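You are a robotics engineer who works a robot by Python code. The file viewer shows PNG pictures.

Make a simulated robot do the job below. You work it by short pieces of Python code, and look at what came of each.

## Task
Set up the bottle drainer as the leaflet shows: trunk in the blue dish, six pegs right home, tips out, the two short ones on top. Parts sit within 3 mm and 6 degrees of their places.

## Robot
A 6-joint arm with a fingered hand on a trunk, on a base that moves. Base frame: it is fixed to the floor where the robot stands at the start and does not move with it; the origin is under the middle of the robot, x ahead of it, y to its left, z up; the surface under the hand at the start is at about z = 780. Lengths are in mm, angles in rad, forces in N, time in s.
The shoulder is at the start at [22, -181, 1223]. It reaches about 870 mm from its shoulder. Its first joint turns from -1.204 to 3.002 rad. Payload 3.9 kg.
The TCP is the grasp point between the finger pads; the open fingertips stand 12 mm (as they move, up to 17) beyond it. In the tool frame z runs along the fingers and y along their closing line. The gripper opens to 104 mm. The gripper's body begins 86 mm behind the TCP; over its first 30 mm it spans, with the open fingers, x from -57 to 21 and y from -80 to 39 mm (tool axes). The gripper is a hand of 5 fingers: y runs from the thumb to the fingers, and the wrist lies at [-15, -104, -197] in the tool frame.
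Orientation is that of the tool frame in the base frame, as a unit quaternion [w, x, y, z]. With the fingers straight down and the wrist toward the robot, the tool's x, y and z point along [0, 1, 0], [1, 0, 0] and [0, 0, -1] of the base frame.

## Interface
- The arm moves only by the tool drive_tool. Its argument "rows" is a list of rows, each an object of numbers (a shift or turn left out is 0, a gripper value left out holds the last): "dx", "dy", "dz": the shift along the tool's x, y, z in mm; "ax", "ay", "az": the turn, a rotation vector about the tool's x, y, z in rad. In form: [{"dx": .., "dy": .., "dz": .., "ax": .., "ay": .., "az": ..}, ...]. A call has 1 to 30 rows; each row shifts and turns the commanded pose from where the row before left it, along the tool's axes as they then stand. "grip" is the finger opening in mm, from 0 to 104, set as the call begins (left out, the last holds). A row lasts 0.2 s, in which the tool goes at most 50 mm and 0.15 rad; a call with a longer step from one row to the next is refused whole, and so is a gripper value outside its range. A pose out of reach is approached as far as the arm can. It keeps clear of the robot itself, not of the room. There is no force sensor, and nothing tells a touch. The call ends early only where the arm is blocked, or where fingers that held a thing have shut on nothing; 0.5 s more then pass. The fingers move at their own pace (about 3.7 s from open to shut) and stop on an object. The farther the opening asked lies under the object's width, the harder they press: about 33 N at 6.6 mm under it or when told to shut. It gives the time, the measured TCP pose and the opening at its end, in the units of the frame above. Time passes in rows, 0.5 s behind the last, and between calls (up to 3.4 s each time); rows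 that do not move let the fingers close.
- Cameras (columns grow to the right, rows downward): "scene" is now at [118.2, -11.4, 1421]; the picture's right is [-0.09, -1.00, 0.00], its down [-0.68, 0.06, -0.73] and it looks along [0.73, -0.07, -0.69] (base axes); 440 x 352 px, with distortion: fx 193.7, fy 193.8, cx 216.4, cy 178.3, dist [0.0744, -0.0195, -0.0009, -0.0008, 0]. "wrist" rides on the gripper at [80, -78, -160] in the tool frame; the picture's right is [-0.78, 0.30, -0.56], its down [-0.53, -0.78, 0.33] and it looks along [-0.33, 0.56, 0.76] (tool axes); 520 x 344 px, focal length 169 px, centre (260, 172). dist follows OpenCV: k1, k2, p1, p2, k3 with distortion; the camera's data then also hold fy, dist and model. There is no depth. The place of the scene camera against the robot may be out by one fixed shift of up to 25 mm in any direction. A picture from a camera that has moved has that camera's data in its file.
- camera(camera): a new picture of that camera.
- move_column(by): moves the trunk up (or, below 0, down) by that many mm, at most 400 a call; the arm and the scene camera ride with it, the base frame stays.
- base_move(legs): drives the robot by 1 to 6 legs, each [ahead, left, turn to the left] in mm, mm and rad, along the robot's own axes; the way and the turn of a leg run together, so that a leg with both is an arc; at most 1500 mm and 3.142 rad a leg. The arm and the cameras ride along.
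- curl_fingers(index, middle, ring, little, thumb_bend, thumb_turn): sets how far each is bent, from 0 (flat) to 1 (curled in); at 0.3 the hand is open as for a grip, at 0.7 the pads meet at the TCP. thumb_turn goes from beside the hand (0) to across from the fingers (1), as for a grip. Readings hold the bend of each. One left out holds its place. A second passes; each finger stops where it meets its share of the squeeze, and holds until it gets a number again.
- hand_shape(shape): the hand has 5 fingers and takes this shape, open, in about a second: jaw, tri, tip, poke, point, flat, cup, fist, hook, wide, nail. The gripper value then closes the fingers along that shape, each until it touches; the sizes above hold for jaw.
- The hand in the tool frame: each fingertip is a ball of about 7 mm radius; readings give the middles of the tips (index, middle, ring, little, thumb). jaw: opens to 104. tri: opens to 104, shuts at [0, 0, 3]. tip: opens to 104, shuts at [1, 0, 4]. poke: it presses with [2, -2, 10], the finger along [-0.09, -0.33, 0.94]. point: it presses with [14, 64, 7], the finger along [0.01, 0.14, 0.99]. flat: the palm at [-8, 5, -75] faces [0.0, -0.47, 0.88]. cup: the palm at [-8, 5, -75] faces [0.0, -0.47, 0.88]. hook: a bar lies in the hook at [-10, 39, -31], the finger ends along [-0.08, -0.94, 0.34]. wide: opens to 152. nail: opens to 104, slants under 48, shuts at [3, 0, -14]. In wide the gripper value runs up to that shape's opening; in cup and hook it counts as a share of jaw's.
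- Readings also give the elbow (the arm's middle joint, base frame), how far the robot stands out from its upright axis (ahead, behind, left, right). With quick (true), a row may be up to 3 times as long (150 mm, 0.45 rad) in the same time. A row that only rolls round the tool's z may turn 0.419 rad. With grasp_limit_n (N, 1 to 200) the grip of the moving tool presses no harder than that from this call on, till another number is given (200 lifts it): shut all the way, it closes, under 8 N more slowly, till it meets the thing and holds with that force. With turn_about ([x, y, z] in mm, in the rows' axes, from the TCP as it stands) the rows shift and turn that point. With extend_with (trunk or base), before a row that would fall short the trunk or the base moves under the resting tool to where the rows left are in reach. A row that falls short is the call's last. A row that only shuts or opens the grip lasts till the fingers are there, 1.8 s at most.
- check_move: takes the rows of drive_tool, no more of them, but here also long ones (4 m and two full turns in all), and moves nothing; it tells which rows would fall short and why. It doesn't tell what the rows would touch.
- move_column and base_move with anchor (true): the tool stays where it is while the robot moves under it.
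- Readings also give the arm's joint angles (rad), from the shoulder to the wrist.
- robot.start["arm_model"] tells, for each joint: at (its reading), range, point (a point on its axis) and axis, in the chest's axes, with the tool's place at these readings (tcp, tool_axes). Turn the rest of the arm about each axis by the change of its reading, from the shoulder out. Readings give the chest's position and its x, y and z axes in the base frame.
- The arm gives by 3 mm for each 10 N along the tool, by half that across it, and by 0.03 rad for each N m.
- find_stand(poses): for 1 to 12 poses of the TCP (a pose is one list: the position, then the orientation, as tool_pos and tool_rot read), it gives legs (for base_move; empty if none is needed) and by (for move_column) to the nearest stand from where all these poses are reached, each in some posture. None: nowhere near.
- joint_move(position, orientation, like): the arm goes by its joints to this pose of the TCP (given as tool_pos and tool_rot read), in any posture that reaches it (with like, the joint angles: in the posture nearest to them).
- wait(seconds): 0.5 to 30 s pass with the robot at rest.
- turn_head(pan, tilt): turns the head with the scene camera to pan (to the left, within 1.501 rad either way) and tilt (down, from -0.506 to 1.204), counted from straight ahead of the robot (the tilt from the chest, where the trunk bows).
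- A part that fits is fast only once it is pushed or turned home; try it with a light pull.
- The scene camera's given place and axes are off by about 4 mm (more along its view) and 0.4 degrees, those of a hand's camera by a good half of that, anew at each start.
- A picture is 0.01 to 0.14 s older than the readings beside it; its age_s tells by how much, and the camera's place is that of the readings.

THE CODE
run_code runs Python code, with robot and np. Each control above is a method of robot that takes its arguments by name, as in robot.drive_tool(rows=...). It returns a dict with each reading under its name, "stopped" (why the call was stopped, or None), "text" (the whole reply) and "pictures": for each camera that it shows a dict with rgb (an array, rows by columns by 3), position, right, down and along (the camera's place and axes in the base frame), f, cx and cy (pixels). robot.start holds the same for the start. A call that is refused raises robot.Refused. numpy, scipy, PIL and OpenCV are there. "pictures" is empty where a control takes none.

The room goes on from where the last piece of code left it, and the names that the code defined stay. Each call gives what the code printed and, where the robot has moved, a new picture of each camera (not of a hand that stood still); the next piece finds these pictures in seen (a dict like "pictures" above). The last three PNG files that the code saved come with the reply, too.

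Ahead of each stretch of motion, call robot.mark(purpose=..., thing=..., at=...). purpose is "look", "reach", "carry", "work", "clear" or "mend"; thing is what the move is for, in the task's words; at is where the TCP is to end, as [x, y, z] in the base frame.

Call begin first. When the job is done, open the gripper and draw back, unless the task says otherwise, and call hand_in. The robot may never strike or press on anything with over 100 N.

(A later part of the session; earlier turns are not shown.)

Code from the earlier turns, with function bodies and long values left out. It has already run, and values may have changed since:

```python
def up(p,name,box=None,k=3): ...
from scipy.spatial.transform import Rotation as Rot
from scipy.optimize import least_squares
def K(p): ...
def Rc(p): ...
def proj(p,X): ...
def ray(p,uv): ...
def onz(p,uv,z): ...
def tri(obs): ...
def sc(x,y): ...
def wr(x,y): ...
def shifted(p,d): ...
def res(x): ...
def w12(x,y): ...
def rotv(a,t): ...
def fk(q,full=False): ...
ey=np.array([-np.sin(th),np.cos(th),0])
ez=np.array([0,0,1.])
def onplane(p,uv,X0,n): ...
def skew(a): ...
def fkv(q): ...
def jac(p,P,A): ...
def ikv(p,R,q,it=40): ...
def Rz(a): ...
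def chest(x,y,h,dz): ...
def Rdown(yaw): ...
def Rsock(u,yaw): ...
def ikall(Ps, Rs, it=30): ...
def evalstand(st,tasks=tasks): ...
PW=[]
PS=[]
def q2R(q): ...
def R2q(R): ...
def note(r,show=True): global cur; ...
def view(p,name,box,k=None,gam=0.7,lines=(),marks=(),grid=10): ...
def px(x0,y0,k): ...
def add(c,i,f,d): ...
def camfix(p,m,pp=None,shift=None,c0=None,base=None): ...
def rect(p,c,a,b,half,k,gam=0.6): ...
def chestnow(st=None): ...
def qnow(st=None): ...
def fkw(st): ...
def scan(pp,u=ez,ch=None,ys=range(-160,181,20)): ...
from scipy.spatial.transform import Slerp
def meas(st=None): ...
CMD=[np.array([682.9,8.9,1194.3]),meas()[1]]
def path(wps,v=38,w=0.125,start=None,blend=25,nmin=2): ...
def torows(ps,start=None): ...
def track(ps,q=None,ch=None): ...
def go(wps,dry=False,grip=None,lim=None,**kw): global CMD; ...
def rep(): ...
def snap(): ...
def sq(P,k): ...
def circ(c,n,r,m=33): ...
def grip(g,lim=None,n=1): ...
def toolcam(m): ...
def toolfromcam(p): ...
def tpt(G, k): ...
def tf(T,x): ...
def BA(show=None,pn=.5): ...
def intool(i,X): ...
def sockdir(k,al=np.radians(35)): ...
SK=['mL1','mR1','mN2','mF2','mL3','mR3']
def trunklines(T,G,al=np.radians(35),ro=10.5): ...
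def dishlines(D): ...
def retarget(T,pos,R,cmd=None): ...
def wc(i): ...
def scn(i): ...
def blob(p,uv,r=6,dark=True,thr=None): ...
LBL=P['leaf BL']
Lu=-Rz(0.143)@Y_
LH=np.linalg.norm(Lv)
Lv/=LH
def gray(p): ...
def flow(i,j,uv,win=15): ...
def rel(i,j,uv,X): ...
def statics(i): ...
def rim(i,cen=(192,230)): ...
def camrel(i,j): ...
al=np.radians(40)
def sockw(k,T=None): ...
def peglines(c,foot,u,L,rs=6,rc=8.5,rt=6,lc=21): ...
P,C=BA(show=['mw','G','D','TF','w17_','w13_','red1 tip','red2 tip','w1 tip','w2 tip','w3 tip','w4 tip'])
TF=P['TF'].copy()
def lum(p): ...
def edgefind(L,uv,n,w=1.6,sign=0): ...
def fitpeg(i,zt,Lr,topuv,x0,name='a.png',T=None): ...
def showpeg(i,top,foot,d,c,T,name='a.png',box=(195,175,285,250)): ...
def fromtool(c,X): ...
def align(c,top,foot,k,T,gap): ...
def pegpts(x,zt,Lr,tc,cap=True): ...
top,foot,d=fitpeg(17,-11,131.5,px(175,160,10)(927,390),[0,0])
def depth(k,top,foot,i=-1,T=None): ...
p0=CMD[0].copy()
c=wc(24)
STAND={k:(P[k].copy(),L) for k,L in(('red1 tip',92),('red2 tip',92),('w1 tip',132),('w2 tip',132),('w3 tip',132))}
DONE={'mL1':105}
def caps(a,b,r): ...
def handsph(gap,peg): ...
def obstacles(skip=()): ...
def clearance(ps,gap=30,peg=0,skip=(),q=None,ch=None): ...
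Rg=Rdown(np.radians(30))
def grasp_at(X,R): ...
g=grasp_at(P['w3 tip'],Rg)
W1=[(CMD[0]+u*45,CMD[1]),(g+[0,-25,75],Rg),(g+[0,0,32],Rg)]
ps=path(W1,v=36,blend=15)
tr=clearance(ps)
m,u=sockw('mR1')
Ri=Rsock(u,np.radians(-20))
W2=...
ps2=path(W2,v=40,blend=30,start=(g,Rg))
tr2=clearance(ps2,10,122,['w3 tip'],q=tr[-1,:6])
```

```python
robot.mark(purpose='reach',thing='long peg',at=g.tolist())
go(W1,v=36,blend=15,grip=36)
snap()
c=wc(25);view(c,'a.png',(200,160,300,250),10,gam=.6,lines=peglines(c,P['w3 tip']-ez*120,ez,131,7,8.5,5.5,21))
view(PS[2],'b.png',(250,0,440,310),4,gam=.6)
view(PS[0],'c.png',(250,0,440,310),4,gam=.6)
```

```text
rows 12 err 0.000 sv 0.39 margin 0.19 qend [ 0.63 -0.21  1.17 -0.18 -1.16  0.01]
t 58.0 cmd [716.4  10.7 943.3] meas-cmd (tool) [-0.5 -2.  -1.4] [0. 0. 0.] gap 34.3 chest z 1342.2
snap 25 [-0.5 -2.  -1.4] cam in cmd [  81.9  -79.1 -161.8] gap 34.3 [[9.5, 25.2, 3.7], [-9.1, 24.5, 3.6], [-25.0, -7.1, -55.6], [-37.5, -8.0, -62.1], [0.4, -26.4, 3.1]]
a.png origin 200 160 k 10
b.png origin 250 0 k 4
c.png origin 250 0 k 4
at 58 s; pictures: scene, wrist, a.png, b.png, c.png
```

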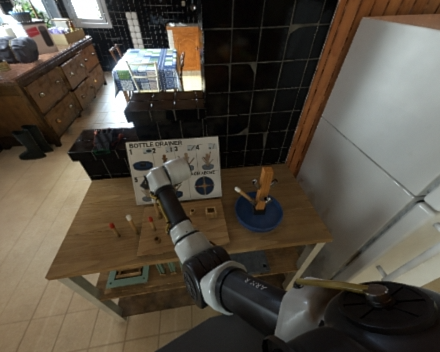

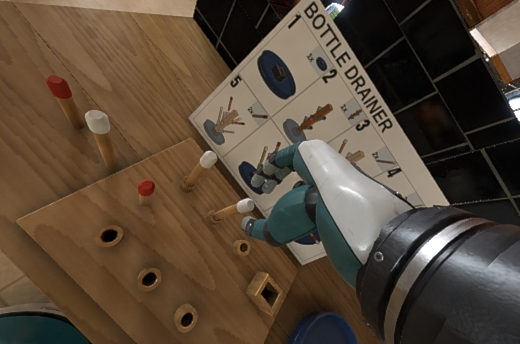

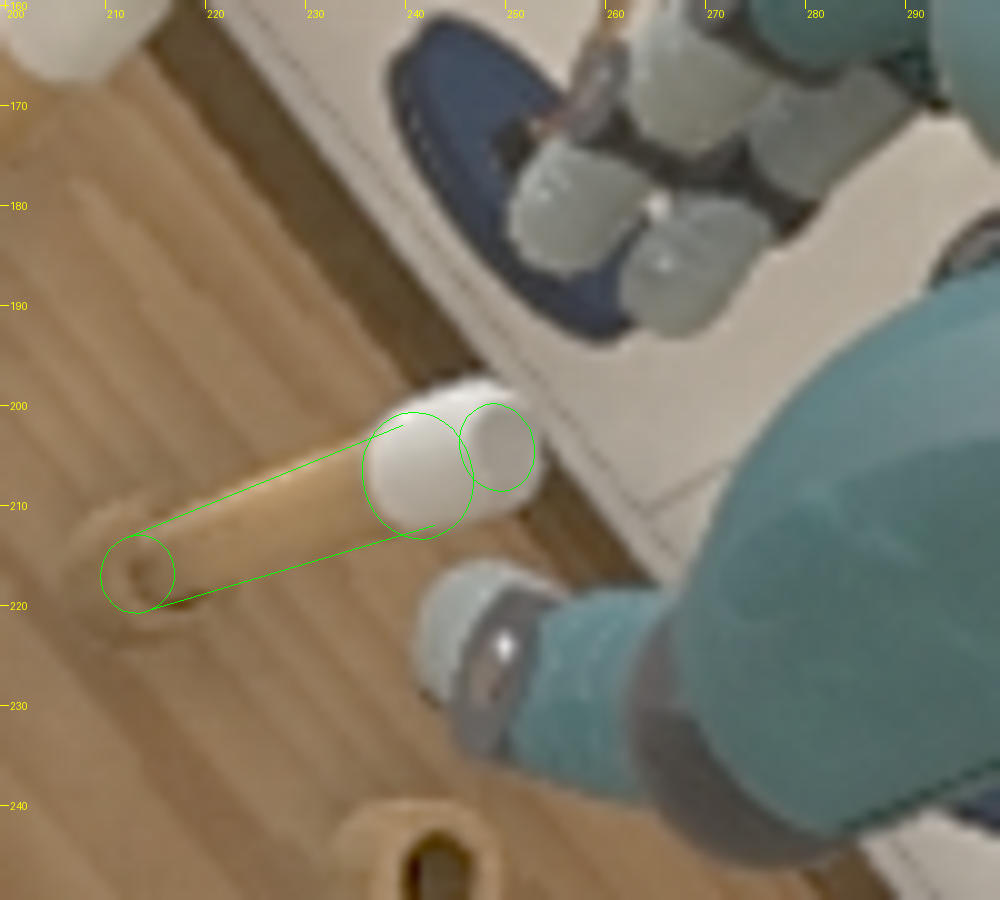

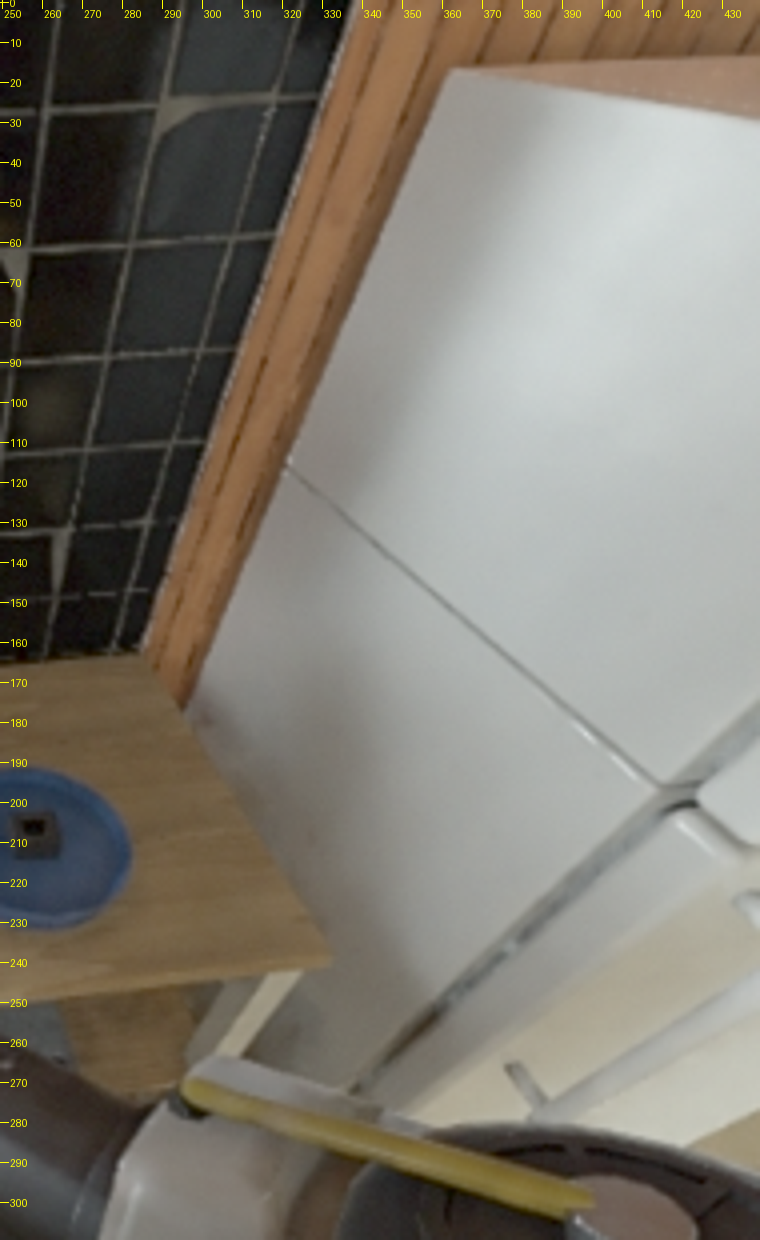

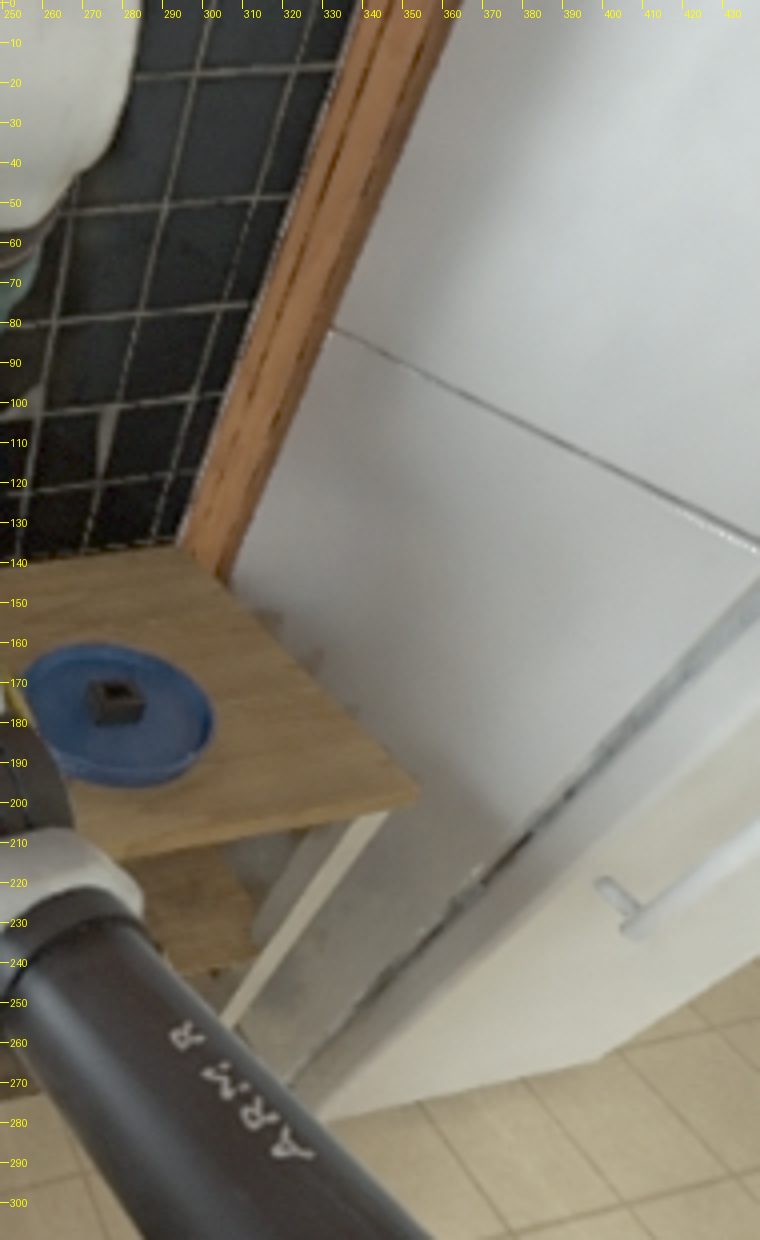

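```python
f4=px(250,0,4)
print(tri([(scn(0),f4(330,330)),(scn(2),f4(287,462))]),tri([(scn(0),f4(603,885)),(scn(2),f4(512,1068))]))
import inspect
FR=np.array([550,-800,0])
def clearance(ps,gap=30,peg=0,skip=(),q=None,ch=None,quiet=False):
    tr=track(ps,q,ch);c,CR=ch or chestnow();H=handsph(gap,peg);O=obstacles(skip);best={}
    _,_,JP,JA=fkv(tr[:,:6])
    for n,(p,R) in enumerate(ps):
        J=JP[n]@CR.T+c;A=JA[n]@CR.T;fe=J[3]+A[3]*206
        S_=np.vstack([np.c_[H[:,:3]@R.T+p,H[:,3]],caps(J[1],J[2],55),caps(J[2],J[3],60),caps(J[3],fe,45),caps(fe,J[4],55)])
        D={k:(np.linalg.norm(S_[:,None,:3]-v[None,:,:3],axis=2)-S_[:,None,3]-v[None,:,3]).min() for k,v in O.items()}
        if n>1:D['table']=(S_[:,2]-S_[:,3]-np.where(np.linalg.norm(S_[:,:2]-TF[:2],axis=1)<125,815,np.where(np.linalg.norm(S_[:,:2]-[720,-151],axis=1)<45,826,792))).min()
        e=S_[:,:3]-LBL;cl=np.clip(e@Lu,0,400)[:,None]*Lu+np.clip(e@Lv,0,LH)[:,None]*Lv;D['leaflet']=(np.linalg.norm(e-cl,axis=1)-S_[:,3]).min()
        D['right']=((S_[:,:3]-FR)@ey-S_[:,3]).min()
        for k,v in D.items():
            if k not in best or v<best[k][0]:best[k]=(round(float(v)),n)
    if not quiet:print(len(ps),'rows; err %.3f sv %.2f margin %.2f maxdq %.2f'%(tr[:,6].max(),tr[:,7].min(),tr[:,8].min(),np.abs(np.diff(tr[:,:6],axis=0)).max()),sorted(best.items(),key=lambda a:a[1])[:5])
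    return tr
def mix(A,B,t): return Slerp([0,1],Rot.from_matrix([A,B]))(t).as_matrix()
m,u=sockw('mR1')
for yw in(-60,-45,-30):
  Ri=Rsock(u,np.radians(yw));print(yw)
  for W in([(g+[0,0,70],Rg),(np.array([660,-200,1010]),mix(Rg,Ri,.4)),(np.array([625,-400,1020]),mix(Rg,Ri,.8)),(m+u*170+[-60,0,0],Ri),(m+u*160,Ri),(m+u*140,Ri)],
           [(g+[0,0,70],Rg),(np.array([770,-180,1010]),mix(Rg,Ri,.3)),(np.array([830,-330,1010]),mix(Rg,Ri,.6)),(np.array([830,-460,1010]),mix(Rg,Ri,.9)),(m+u*160,Ri),(m+u*140,Ri)],
           [(g+[0,0,70],Rg),(np.array([740,-300,1180]),mix(Rg,Ri,.65)),(np.array([750,-470,1180]),Ri),(m+u*175,Ri),(m+u*140,Ri)]):
    clearance(path(W,v=40,blend=30,start=(g,Rg)),10,122,['w3 tip'])
```

```text
(array([1147.627, -732.12 , 1059.225]), [array([-0.3, -0.2]), array([0.3, 0.3])]) (array([ 513.844, -829.766,  715.035]), [array([-0.5, -0.3]), array([0.4, 0.4])])
-60
21 rows; err 0.255 sv 0.00 margin 0.00 maxdq 0.96 [('mR1', (10, 20)), ('trunk', (22, 11)), ('mN2', (34, 15)), ('mL3', (41, 10)), ('w2 tip', (44, 0))]
21 rows; err 0.000 sv 0.11 margin 0.19 maxdq 0.25 [('mR1', (10, 20)), ('mF2', (26, 14)), ('trunk', (28, 20)), ('w2 tip', (44, 0)), ('mN2', (46, 20))]
24 rows; err 0.000 sv 0.14 margin 0.02 maxdq 0.13 [('mR3', (0, 19)), ('mR1', (10, 23)), ('trunk', (12, 17)), ('w2 tip', (44, 0)), ('mN2', (46, 23))]
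-45
21 rows; err 0.330 sv 0.03 margin 0.19 maxdq 0.40 [('mR1', (10, 20)), ('trunk', (23, 11)), ('mN2', (33, 15)), ('mL3', (43, 10)), ('w2 tip', (44, 0))]
20 rows; err 0.000 sv 0.15 margin 0.19 maxdq 0.25 [('mR1', (10, 19)), ('mF2', (28, 15)), ('trunk', (28, 19)), ('w2 tip', (44, 0)), ('mN2', (46, 19))]
23 rows; err 0.000 sv 0.08 margin 0.15 maxdq 0.15 [('mR3', (0, 18)), ('mR1', (10, 22)), ('trunk', (12, 17)), ('w2 tip', (44, 0)), ('mN2', (46, 22))]
-30
21 rows; err 0.639 sv 0.00 margin 0.00 maxdq 0.61 [('mR1', (10, 20)), ('trunk', (23, 12)), ('mN2', (32, 15)), ('w2 tip', (44, 0)), ('mL3', (45, 10))]
20 rows; err 0.000 sv 0.14 margin 0.19 maxdq 0.26 [('mR1', (10, 19)), ('mF2', (28, 15)), ('trunk', (28, 19)), ('w2 tip', (44, 0)), ('mN2', (46, 19))]
23 rows; err 0.016 sv 0.00 margin 0.19 maxdq 0.30 [('mR3', (0, 18)), ('mR1', (10, 22)), ('trunk', (12, 17)), ('w2 tip', (44, 0)), ('mN2', (46, 22))]
at 58 s; pictures: none, as the robot has not moved
```

```python
go([(g,Rg)],v=16,grip=26)
grip(8,12)
snap();GZ=meas(PW[-1]['st'])[0][2],toolfromcam(PW[-1])[0][2];print(GZ)
view(wc(26),'a.png',(200,160,300,250),10,gam=.6)
Ri=Rsock(u,np.radians(-45))
W2=[(g+[0,0,70],Rg),(np.array([775,-180,1010]),mix(Rg,Ri,.3)),(np.array([838,-330,1015]),mix(Rg,Ri,.6)),(np.array([835,-470,1015]),mix(Rg,Ri,.9)),(m+u*162,Ri),(m+u*140,Ri)]
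tr=clearance(path(W2,v=38,blend=25,start=(g,Rg)),10,122,['w3 tip','mR1','mN2']);print(tr[::2].round(2))
```

```text
rows 5 err 0.000 sv 0.36 margin 0.19 qend [ 0.62 -0.2   1.08 -0.18 -1.06  0.02]
t 59.4 cmd [716.4  10.7 911.3] meas-cmd (tool) [-0.4 -0.8 -1.8] [0. 0. 0.] gap 26.4 chest z 1342.2
None [[8.7, 9.9, 2.7], [-9.6, 12.2, 3.4], [-24.6, -7.0, -60.2], [-36.4, -7.4, -66.8], [0.1, -11.3, 2.0]]
t 60.8 cmd [716.4  10.7 911.3] meas-cmd (tool) [-0.1 -0.7 -2. ] [0. 0. 0.] gap 10.7 chest z 1342.2
snap 26 [-0.1 -0.7 -2. ] cam in cmd [  81.5  -78.9 -160.2] gap 10.7 [[8.7, 9.9, 2.7], [-9.6, 12.2, 3.4], [-24.6, -7.0, -60.2], [-36.4, -7.4, -66.8], [0.1, -11.3, 2.0]]
(np.float64(913.3), np.float64(911.9170876485454))
a.png origin 200 160 k 10
21 rows; err 0.000 sv 0.12 margin 0.19 maxdq 0.27 [('trunk', (28, 20)), ('mF2', (32, 14)), ('w2 tip', (44, 0)), ('mR3', (49, 18)), ('table', (58, 2))]
[[ 0.62 -0.2   1.11 -0.18 -1.09  0.01  0.    0.37  0.2 ]
 [ 0.65 -0.21  1.24 -0.17 -1.25  0.    0.    0.41  0.2 ]
 [ 0.63 -0.06  1.35 -0.03 -1.36  0.1   0.    0.45  0.34]
 [ 0.62  0.12  1.41  0.14 -1.42  0.23  0.    0.44  0.52]
 [ 0.63  0.31  1.38  0.31 -1.43  0.37  0.    0.39  0.58]
 [ 0.68  0.46  1.23  0.46 -1.39  0.48  0.    0.32  0.62]
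 [ 0.77  0.58  1.01  0.56 -1.34  0.54  0.    0.23  0.67]
 [ 0.81  0.7   0.85  0.67 -1.32  0.62  0.    0.16  0.69]
 [ 0.74  0.83  0.84  0.82 -1.33  0.73  0.    0.14  0.67]
 [ 0.21  1.11  1.25  1.2  -1.2   1.05  0.    0.16  0.8 ]
 [ 0.11  1.13  1.31  1.23 -1.14  1.12  0.    0.16  0.87]]
at 61 s; pictures: scene, wrist, a.png
```

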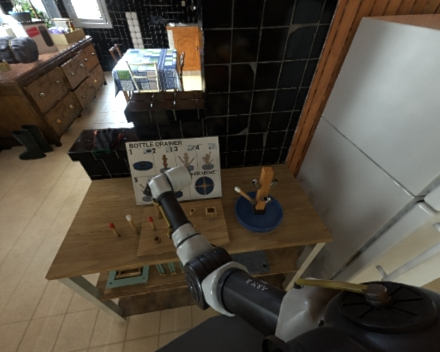

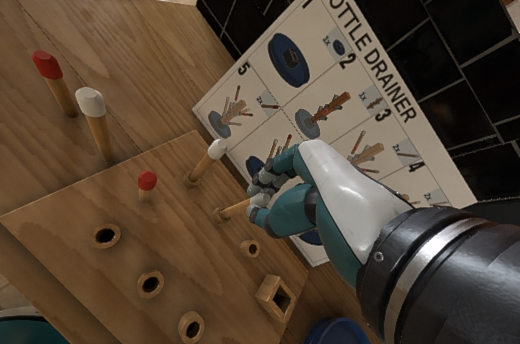

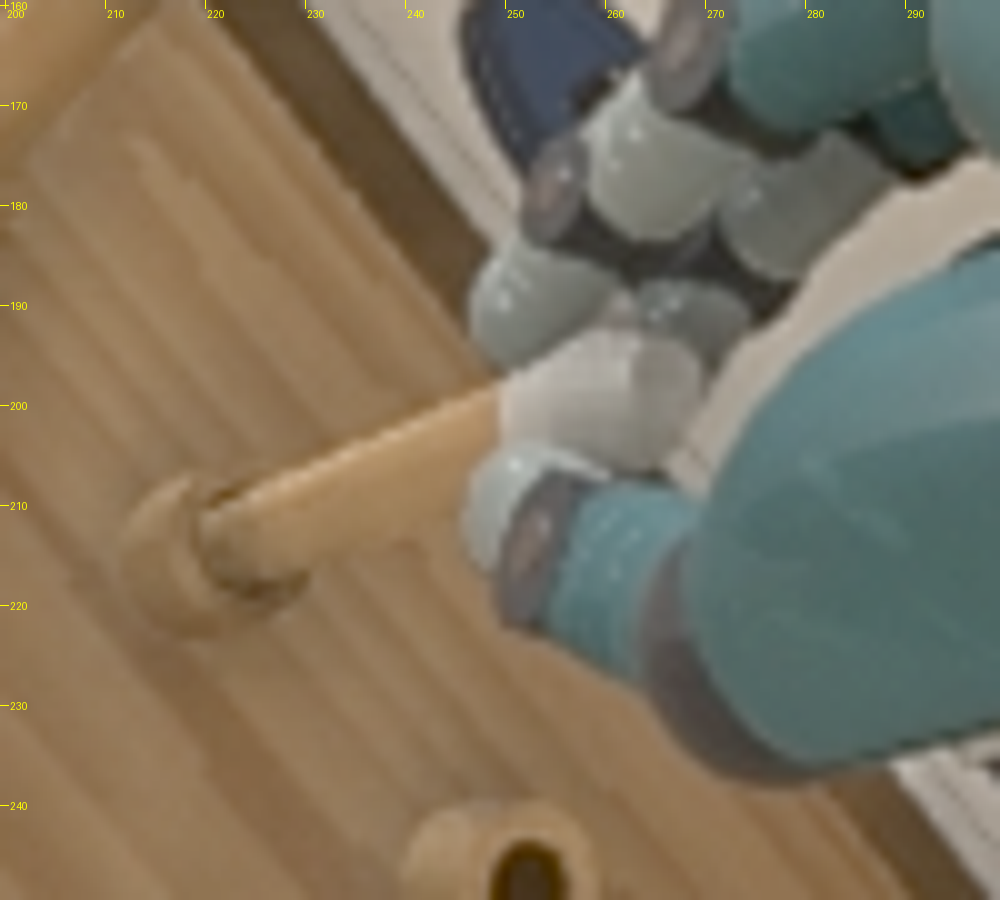

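```python
del STAND['w3 tip'];TF[1]-=2;m,u=sockw('mR1');W2[-2:]=[(m+u*162,Ri),(m+u*141,Ri)]
print(robot.check_move(rows=torows(path(W2,v=36,blend=25)))['text'][:300])
robot.mark(purpose='carry',thing='long peg',at=(m+u*92).tolist())
go(W2,v=36,blend=25)
snap()
view(wc(27),'a.png',(140,115,290,265),8,gam=.6)
view(wc(27),'b.png',(140,115,290,265),8,gam=.6,lines=trunklines(TF,P['G'],al))
view(scn(27),'c.png',(225,150,325,235),11,gam=.5)
```

```text
every row is in reach
fingertips at the last pose, as now bent (base frame): [[753.0, -508.0, 987.0], [741.0, -520.0, 978.0], [720.0, -559.0, 1029.0], [711.0, -568.0, 1029.0], [732.0, -503.0, 994.0]]
rows 23 err 0.000 sv 0.12 margin 0.19 qend [ 0.11  1.13  1.3   1.24 -1.14  1.11]
t 65.8 cmd [ 740.7 -509.   990.6] meas-cmd (tool) [-0.7  0.1 -1.4] [ 0.     0.002 -0.004] gap 9.8 chest z 1343.4
snap 27 [-0.7  0.1 -1.4] cam in cmd [  79.2  -77.6 -160.9] gap 9.8 [[8.7, 9.9, 2.7], [-8.8, 10.8, 2.9], [-24.9, -3.8, -65.4], [-36.7, -5.5, -70.5], [1.1, -11.9, 3.0]]
a.png origin 140 115 k 8
b.png origin 140 115 k 8
c.png origin 225 150 k 11
at 66 s; pictures: scene, wrist, a.png, b.png, c.png
```

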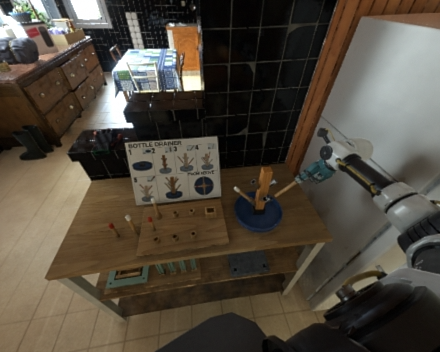

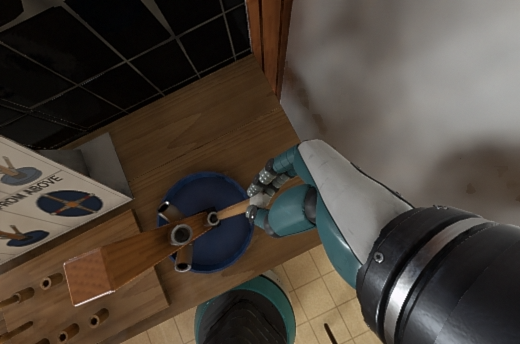

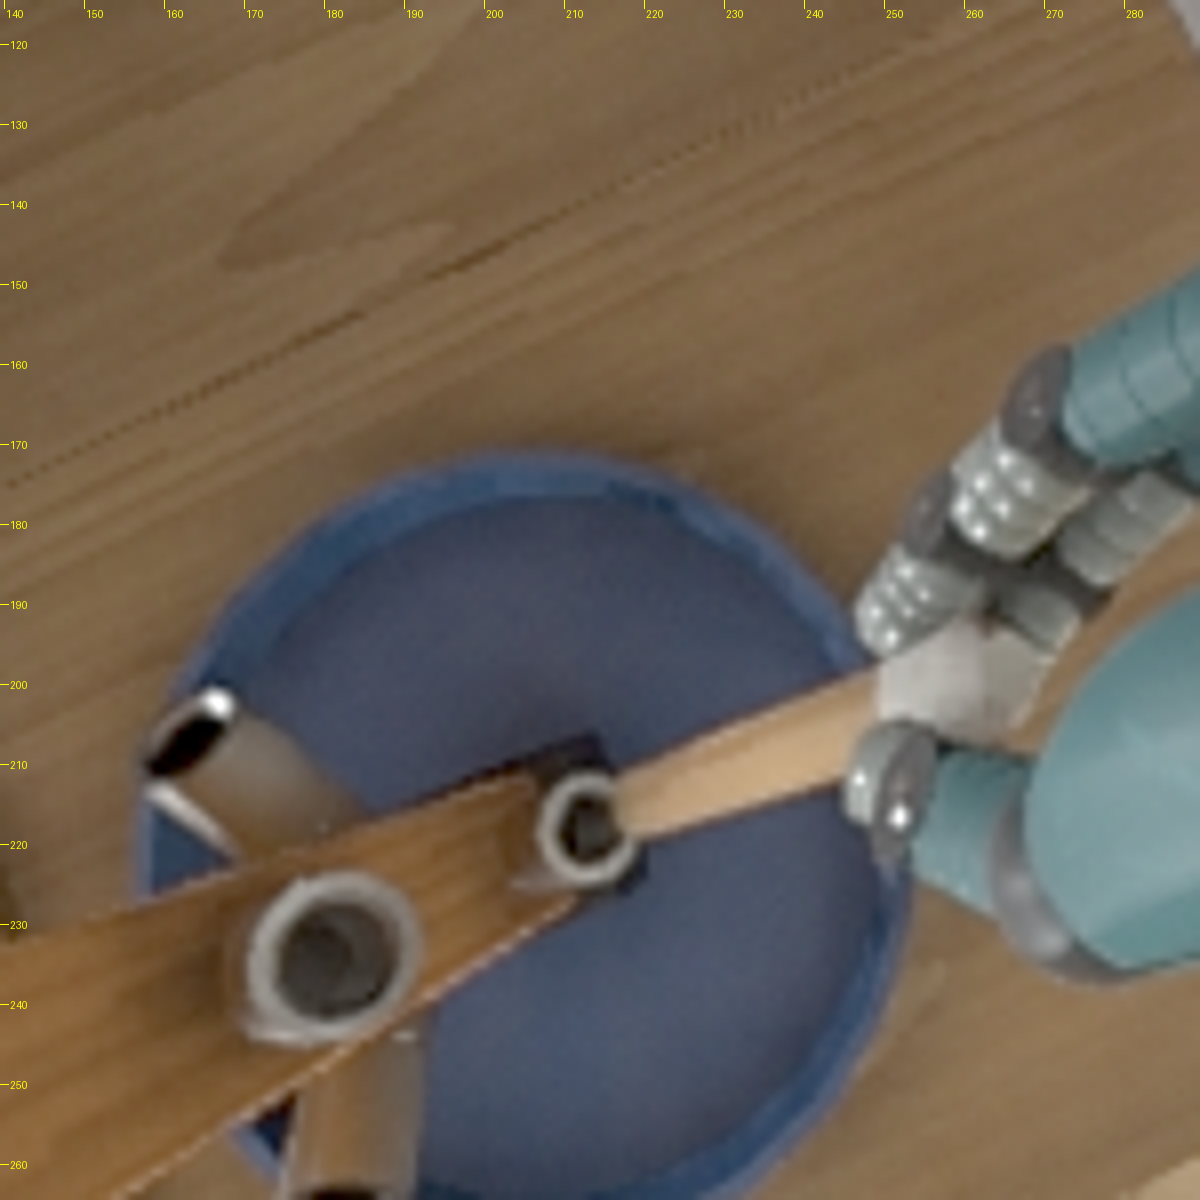

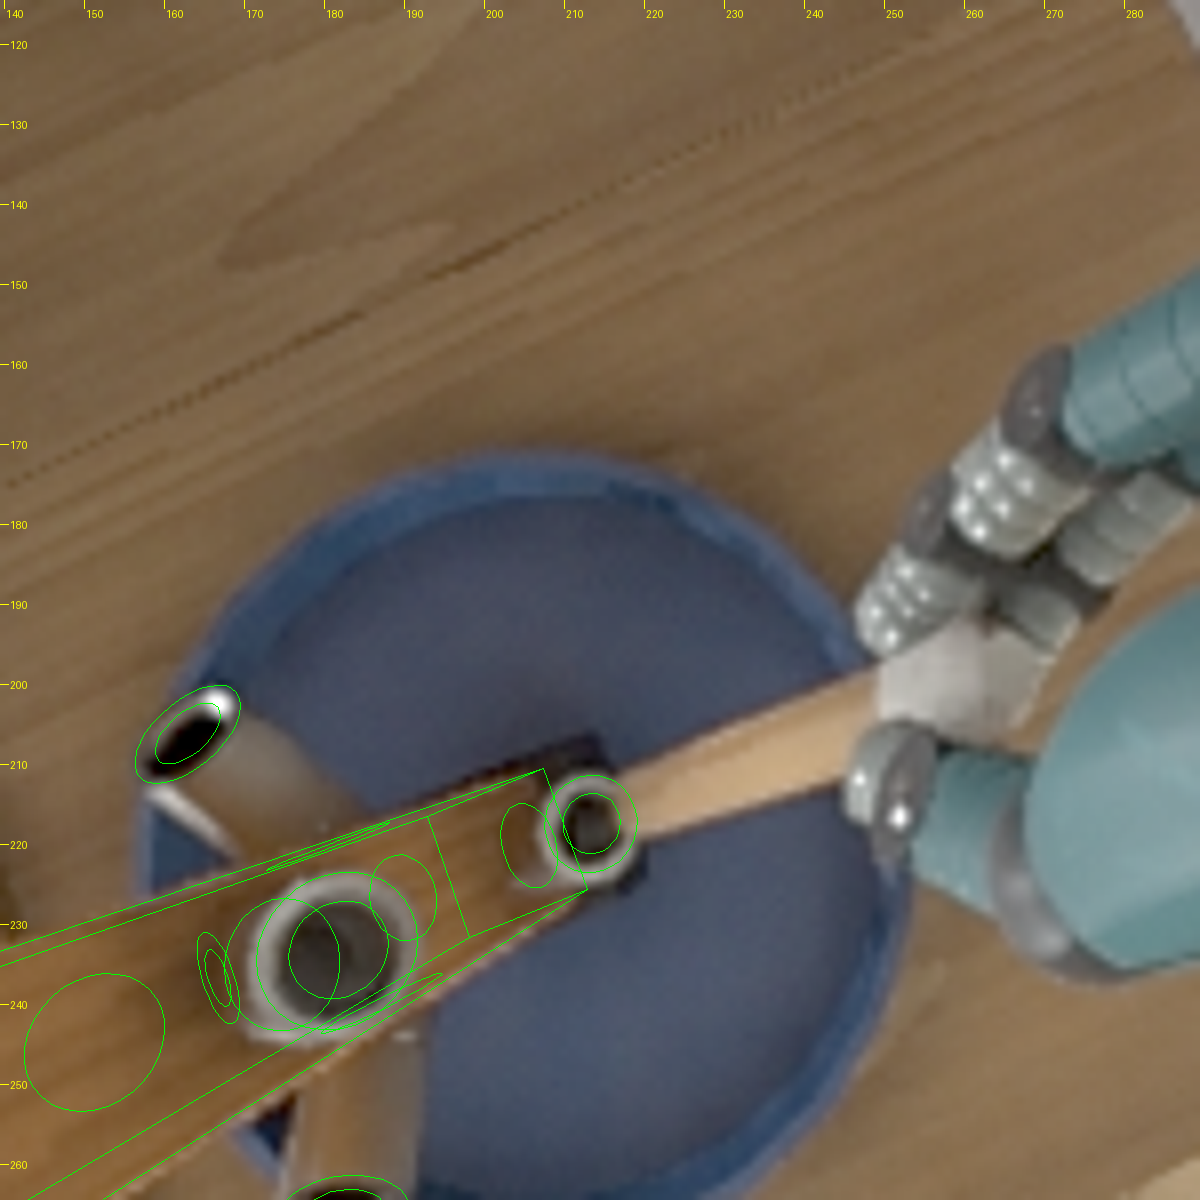

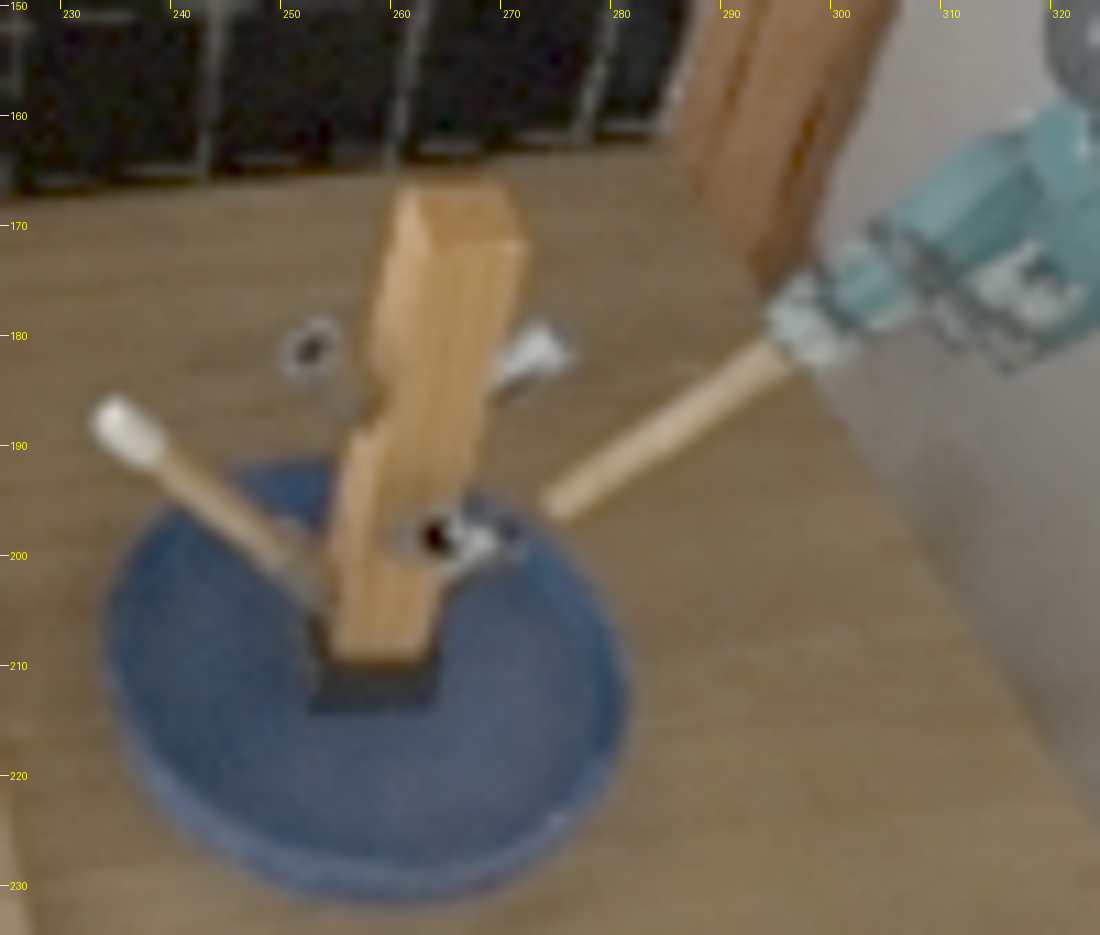

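```python
def fittrunk(c,obs,T0,sd=(1.5,1.5,.7,.006,.006,.012)):
    ks=list(obs);uv=np.array([obs[k] for k in ks]);X=np.array([tpt(P['G'],k) for k in ks])
    o=least_squares(lambda T:np.r_[(proj(c,tf(T,X))-uv).ravel()/.25,(T-T0)/sd],T0,x_scale='jac');print('trunk',o.x,dict(zip(ks,(o.fun[:-6]*.25).reshape(-1,2).round(2).tolist())));return o.x
f=px(140,115,8);c=wc(27)
TF=fittrunk(c,{'mR1':f(588,828),'mR3':f(334,955),'mF2':f(188,738)},TF)
top,foot,d=fitpeg(27,-10.5,131.5,f(1011,662),[-2,2])
showpeg(27,top,foot,d,c,TF)
p_,R_,u=align(c,top,foot,'mR1',TF,6)
```

```text
trunk [ 731.563 -372.464  823.499   -0.001    0.005    0.055] {'mR1': [0.21, 0.01], 'mR3': [0.08, 0.05], 'mF2': [-0.27, -0.11]}
peg top [ -3.5   5.2 -10.5] foot [ -2.3   3.3 121. ] r 6.28 rms 0.57 endw [1.  0.  0.9 1.  1.  1.  1.  1.  1. ]
a.png origin 195 175 k 13
gap 21.7 lateral(tool) [-2.4  4.3 -0. ] angle 1.2
at 66 s; pictures: a.png
```

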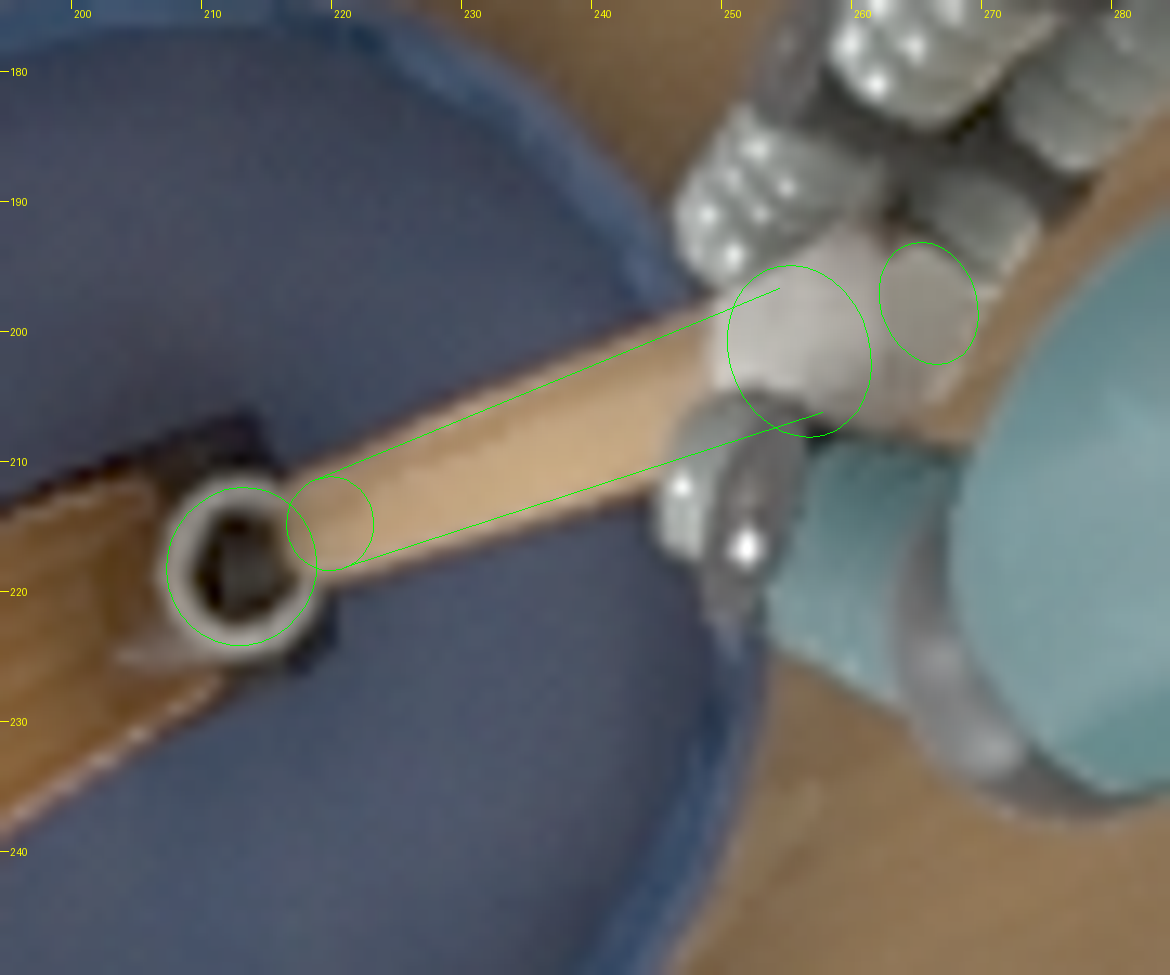

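```python
go([(p_+u*3,R_),(p_-u*14,R_)],v=7,blend=2)
snap();depth('mR1',top,foot)
showpeg(28,top,foot,d,wc(28),TF)
```

```text
rows 8 err 0.000 sv 0.17 margin 0.87 qend [ 0.1   1.07  1.38  1.12 -1.14  1.19]
t 67.8 cmd [ 737.7 -484.3  972.5] meas-cmd (tool) [-1.2 -0.1 -8.9] [-0.     0.003 -0.005] gap 12.0 chest z 1341.2
snap 28 [-1.2 -0.1 -8.9] cam in cmd [  78.7  -78.2 -165.4] gap 12.0 [[7.7, 10.1, 2.8], [-10.1, 11.3, 1.8], [-24.9, -3.8, -65.4], [-36.7, -5.5, -70.5], [0.0, -11.1, 1.5]]
depth cmd 8.9 meas 0.1 cam 3.5
a.png origin 195 175 k 13
at 68 s; pictures: scene, wrist, a.png
```

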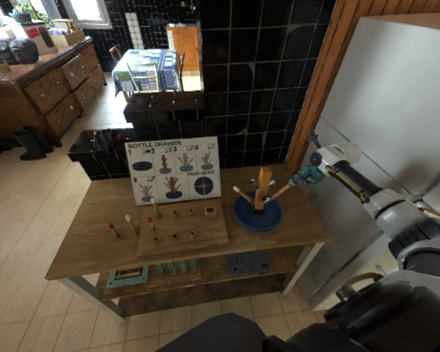

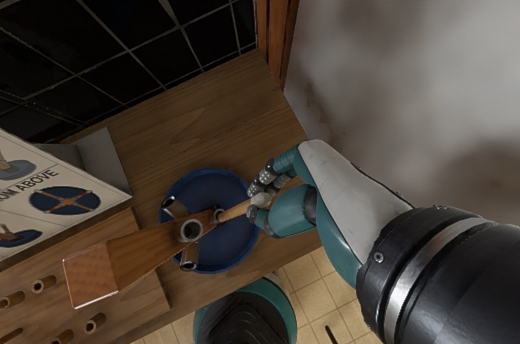

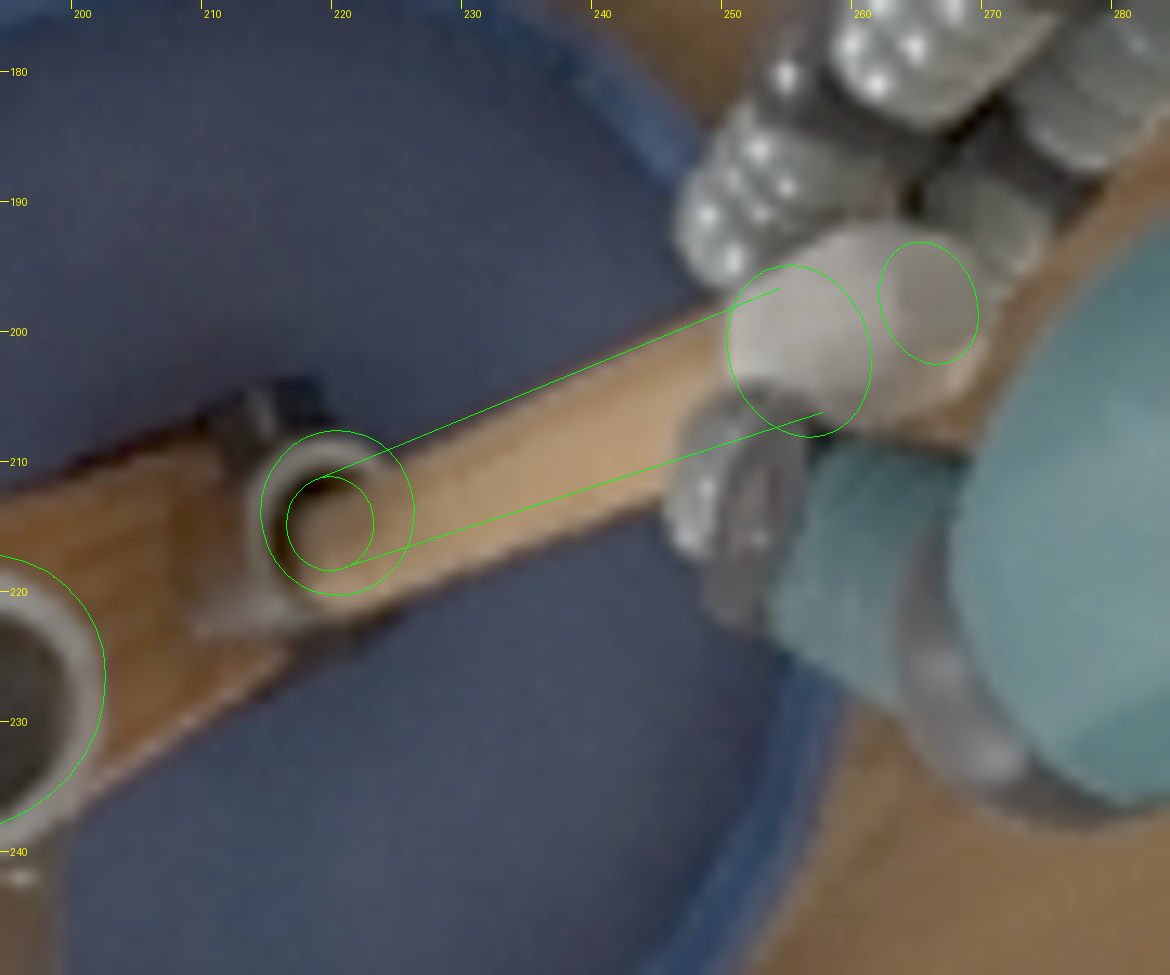

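```python
robot.mark(purpose='mend',thing='long peg',at=(CMD[0]+u*13).tolist())
go([(CMD[0]+u*13,CMD[1])],v=8)
snap();depth('mR1',top,foot)
showpeg(29,top,foot,d,wc(29),TF)
view(wc(29),'b.png',(155,175,275,280),10,gam=.6)
view(scn(29),'c.png',(225,150,325,235),11,gam=.5)
```

```text
rows 4 err 0.000 sv 0.18 margin 0.87 qend [ 0.09  1.1   1.38  1.16 -1.14  1.19]
t 68.8 cmd [ 738.3 -492.7  982.4] meas-cmd (tool) [-1.  -1.3  0.7] [ 0.008 -0.001 -0.002] gap 9.9 chest z 1341.7
snap 29 [-1.  -1.3  0.7] cam in cmd [  79.   -78.1 -160.2] gap 9.9 [[7.7, 10.1, 2.8], [-8.2, 11.9, 4.4], [-24.9, -3.8, -65.4], [-36.7, -5.5, -70.5], [-1.0, -11.0, 2.1]]
depth cmd -4.1 meas -3.3 cam -4.1
a.png origin 195 175 k 13
b.png origin 155 175 k 10
c.png origin 225 150 k 11
at 69 s; pictures: scene, wrist, a.png, b.png, c.png
```

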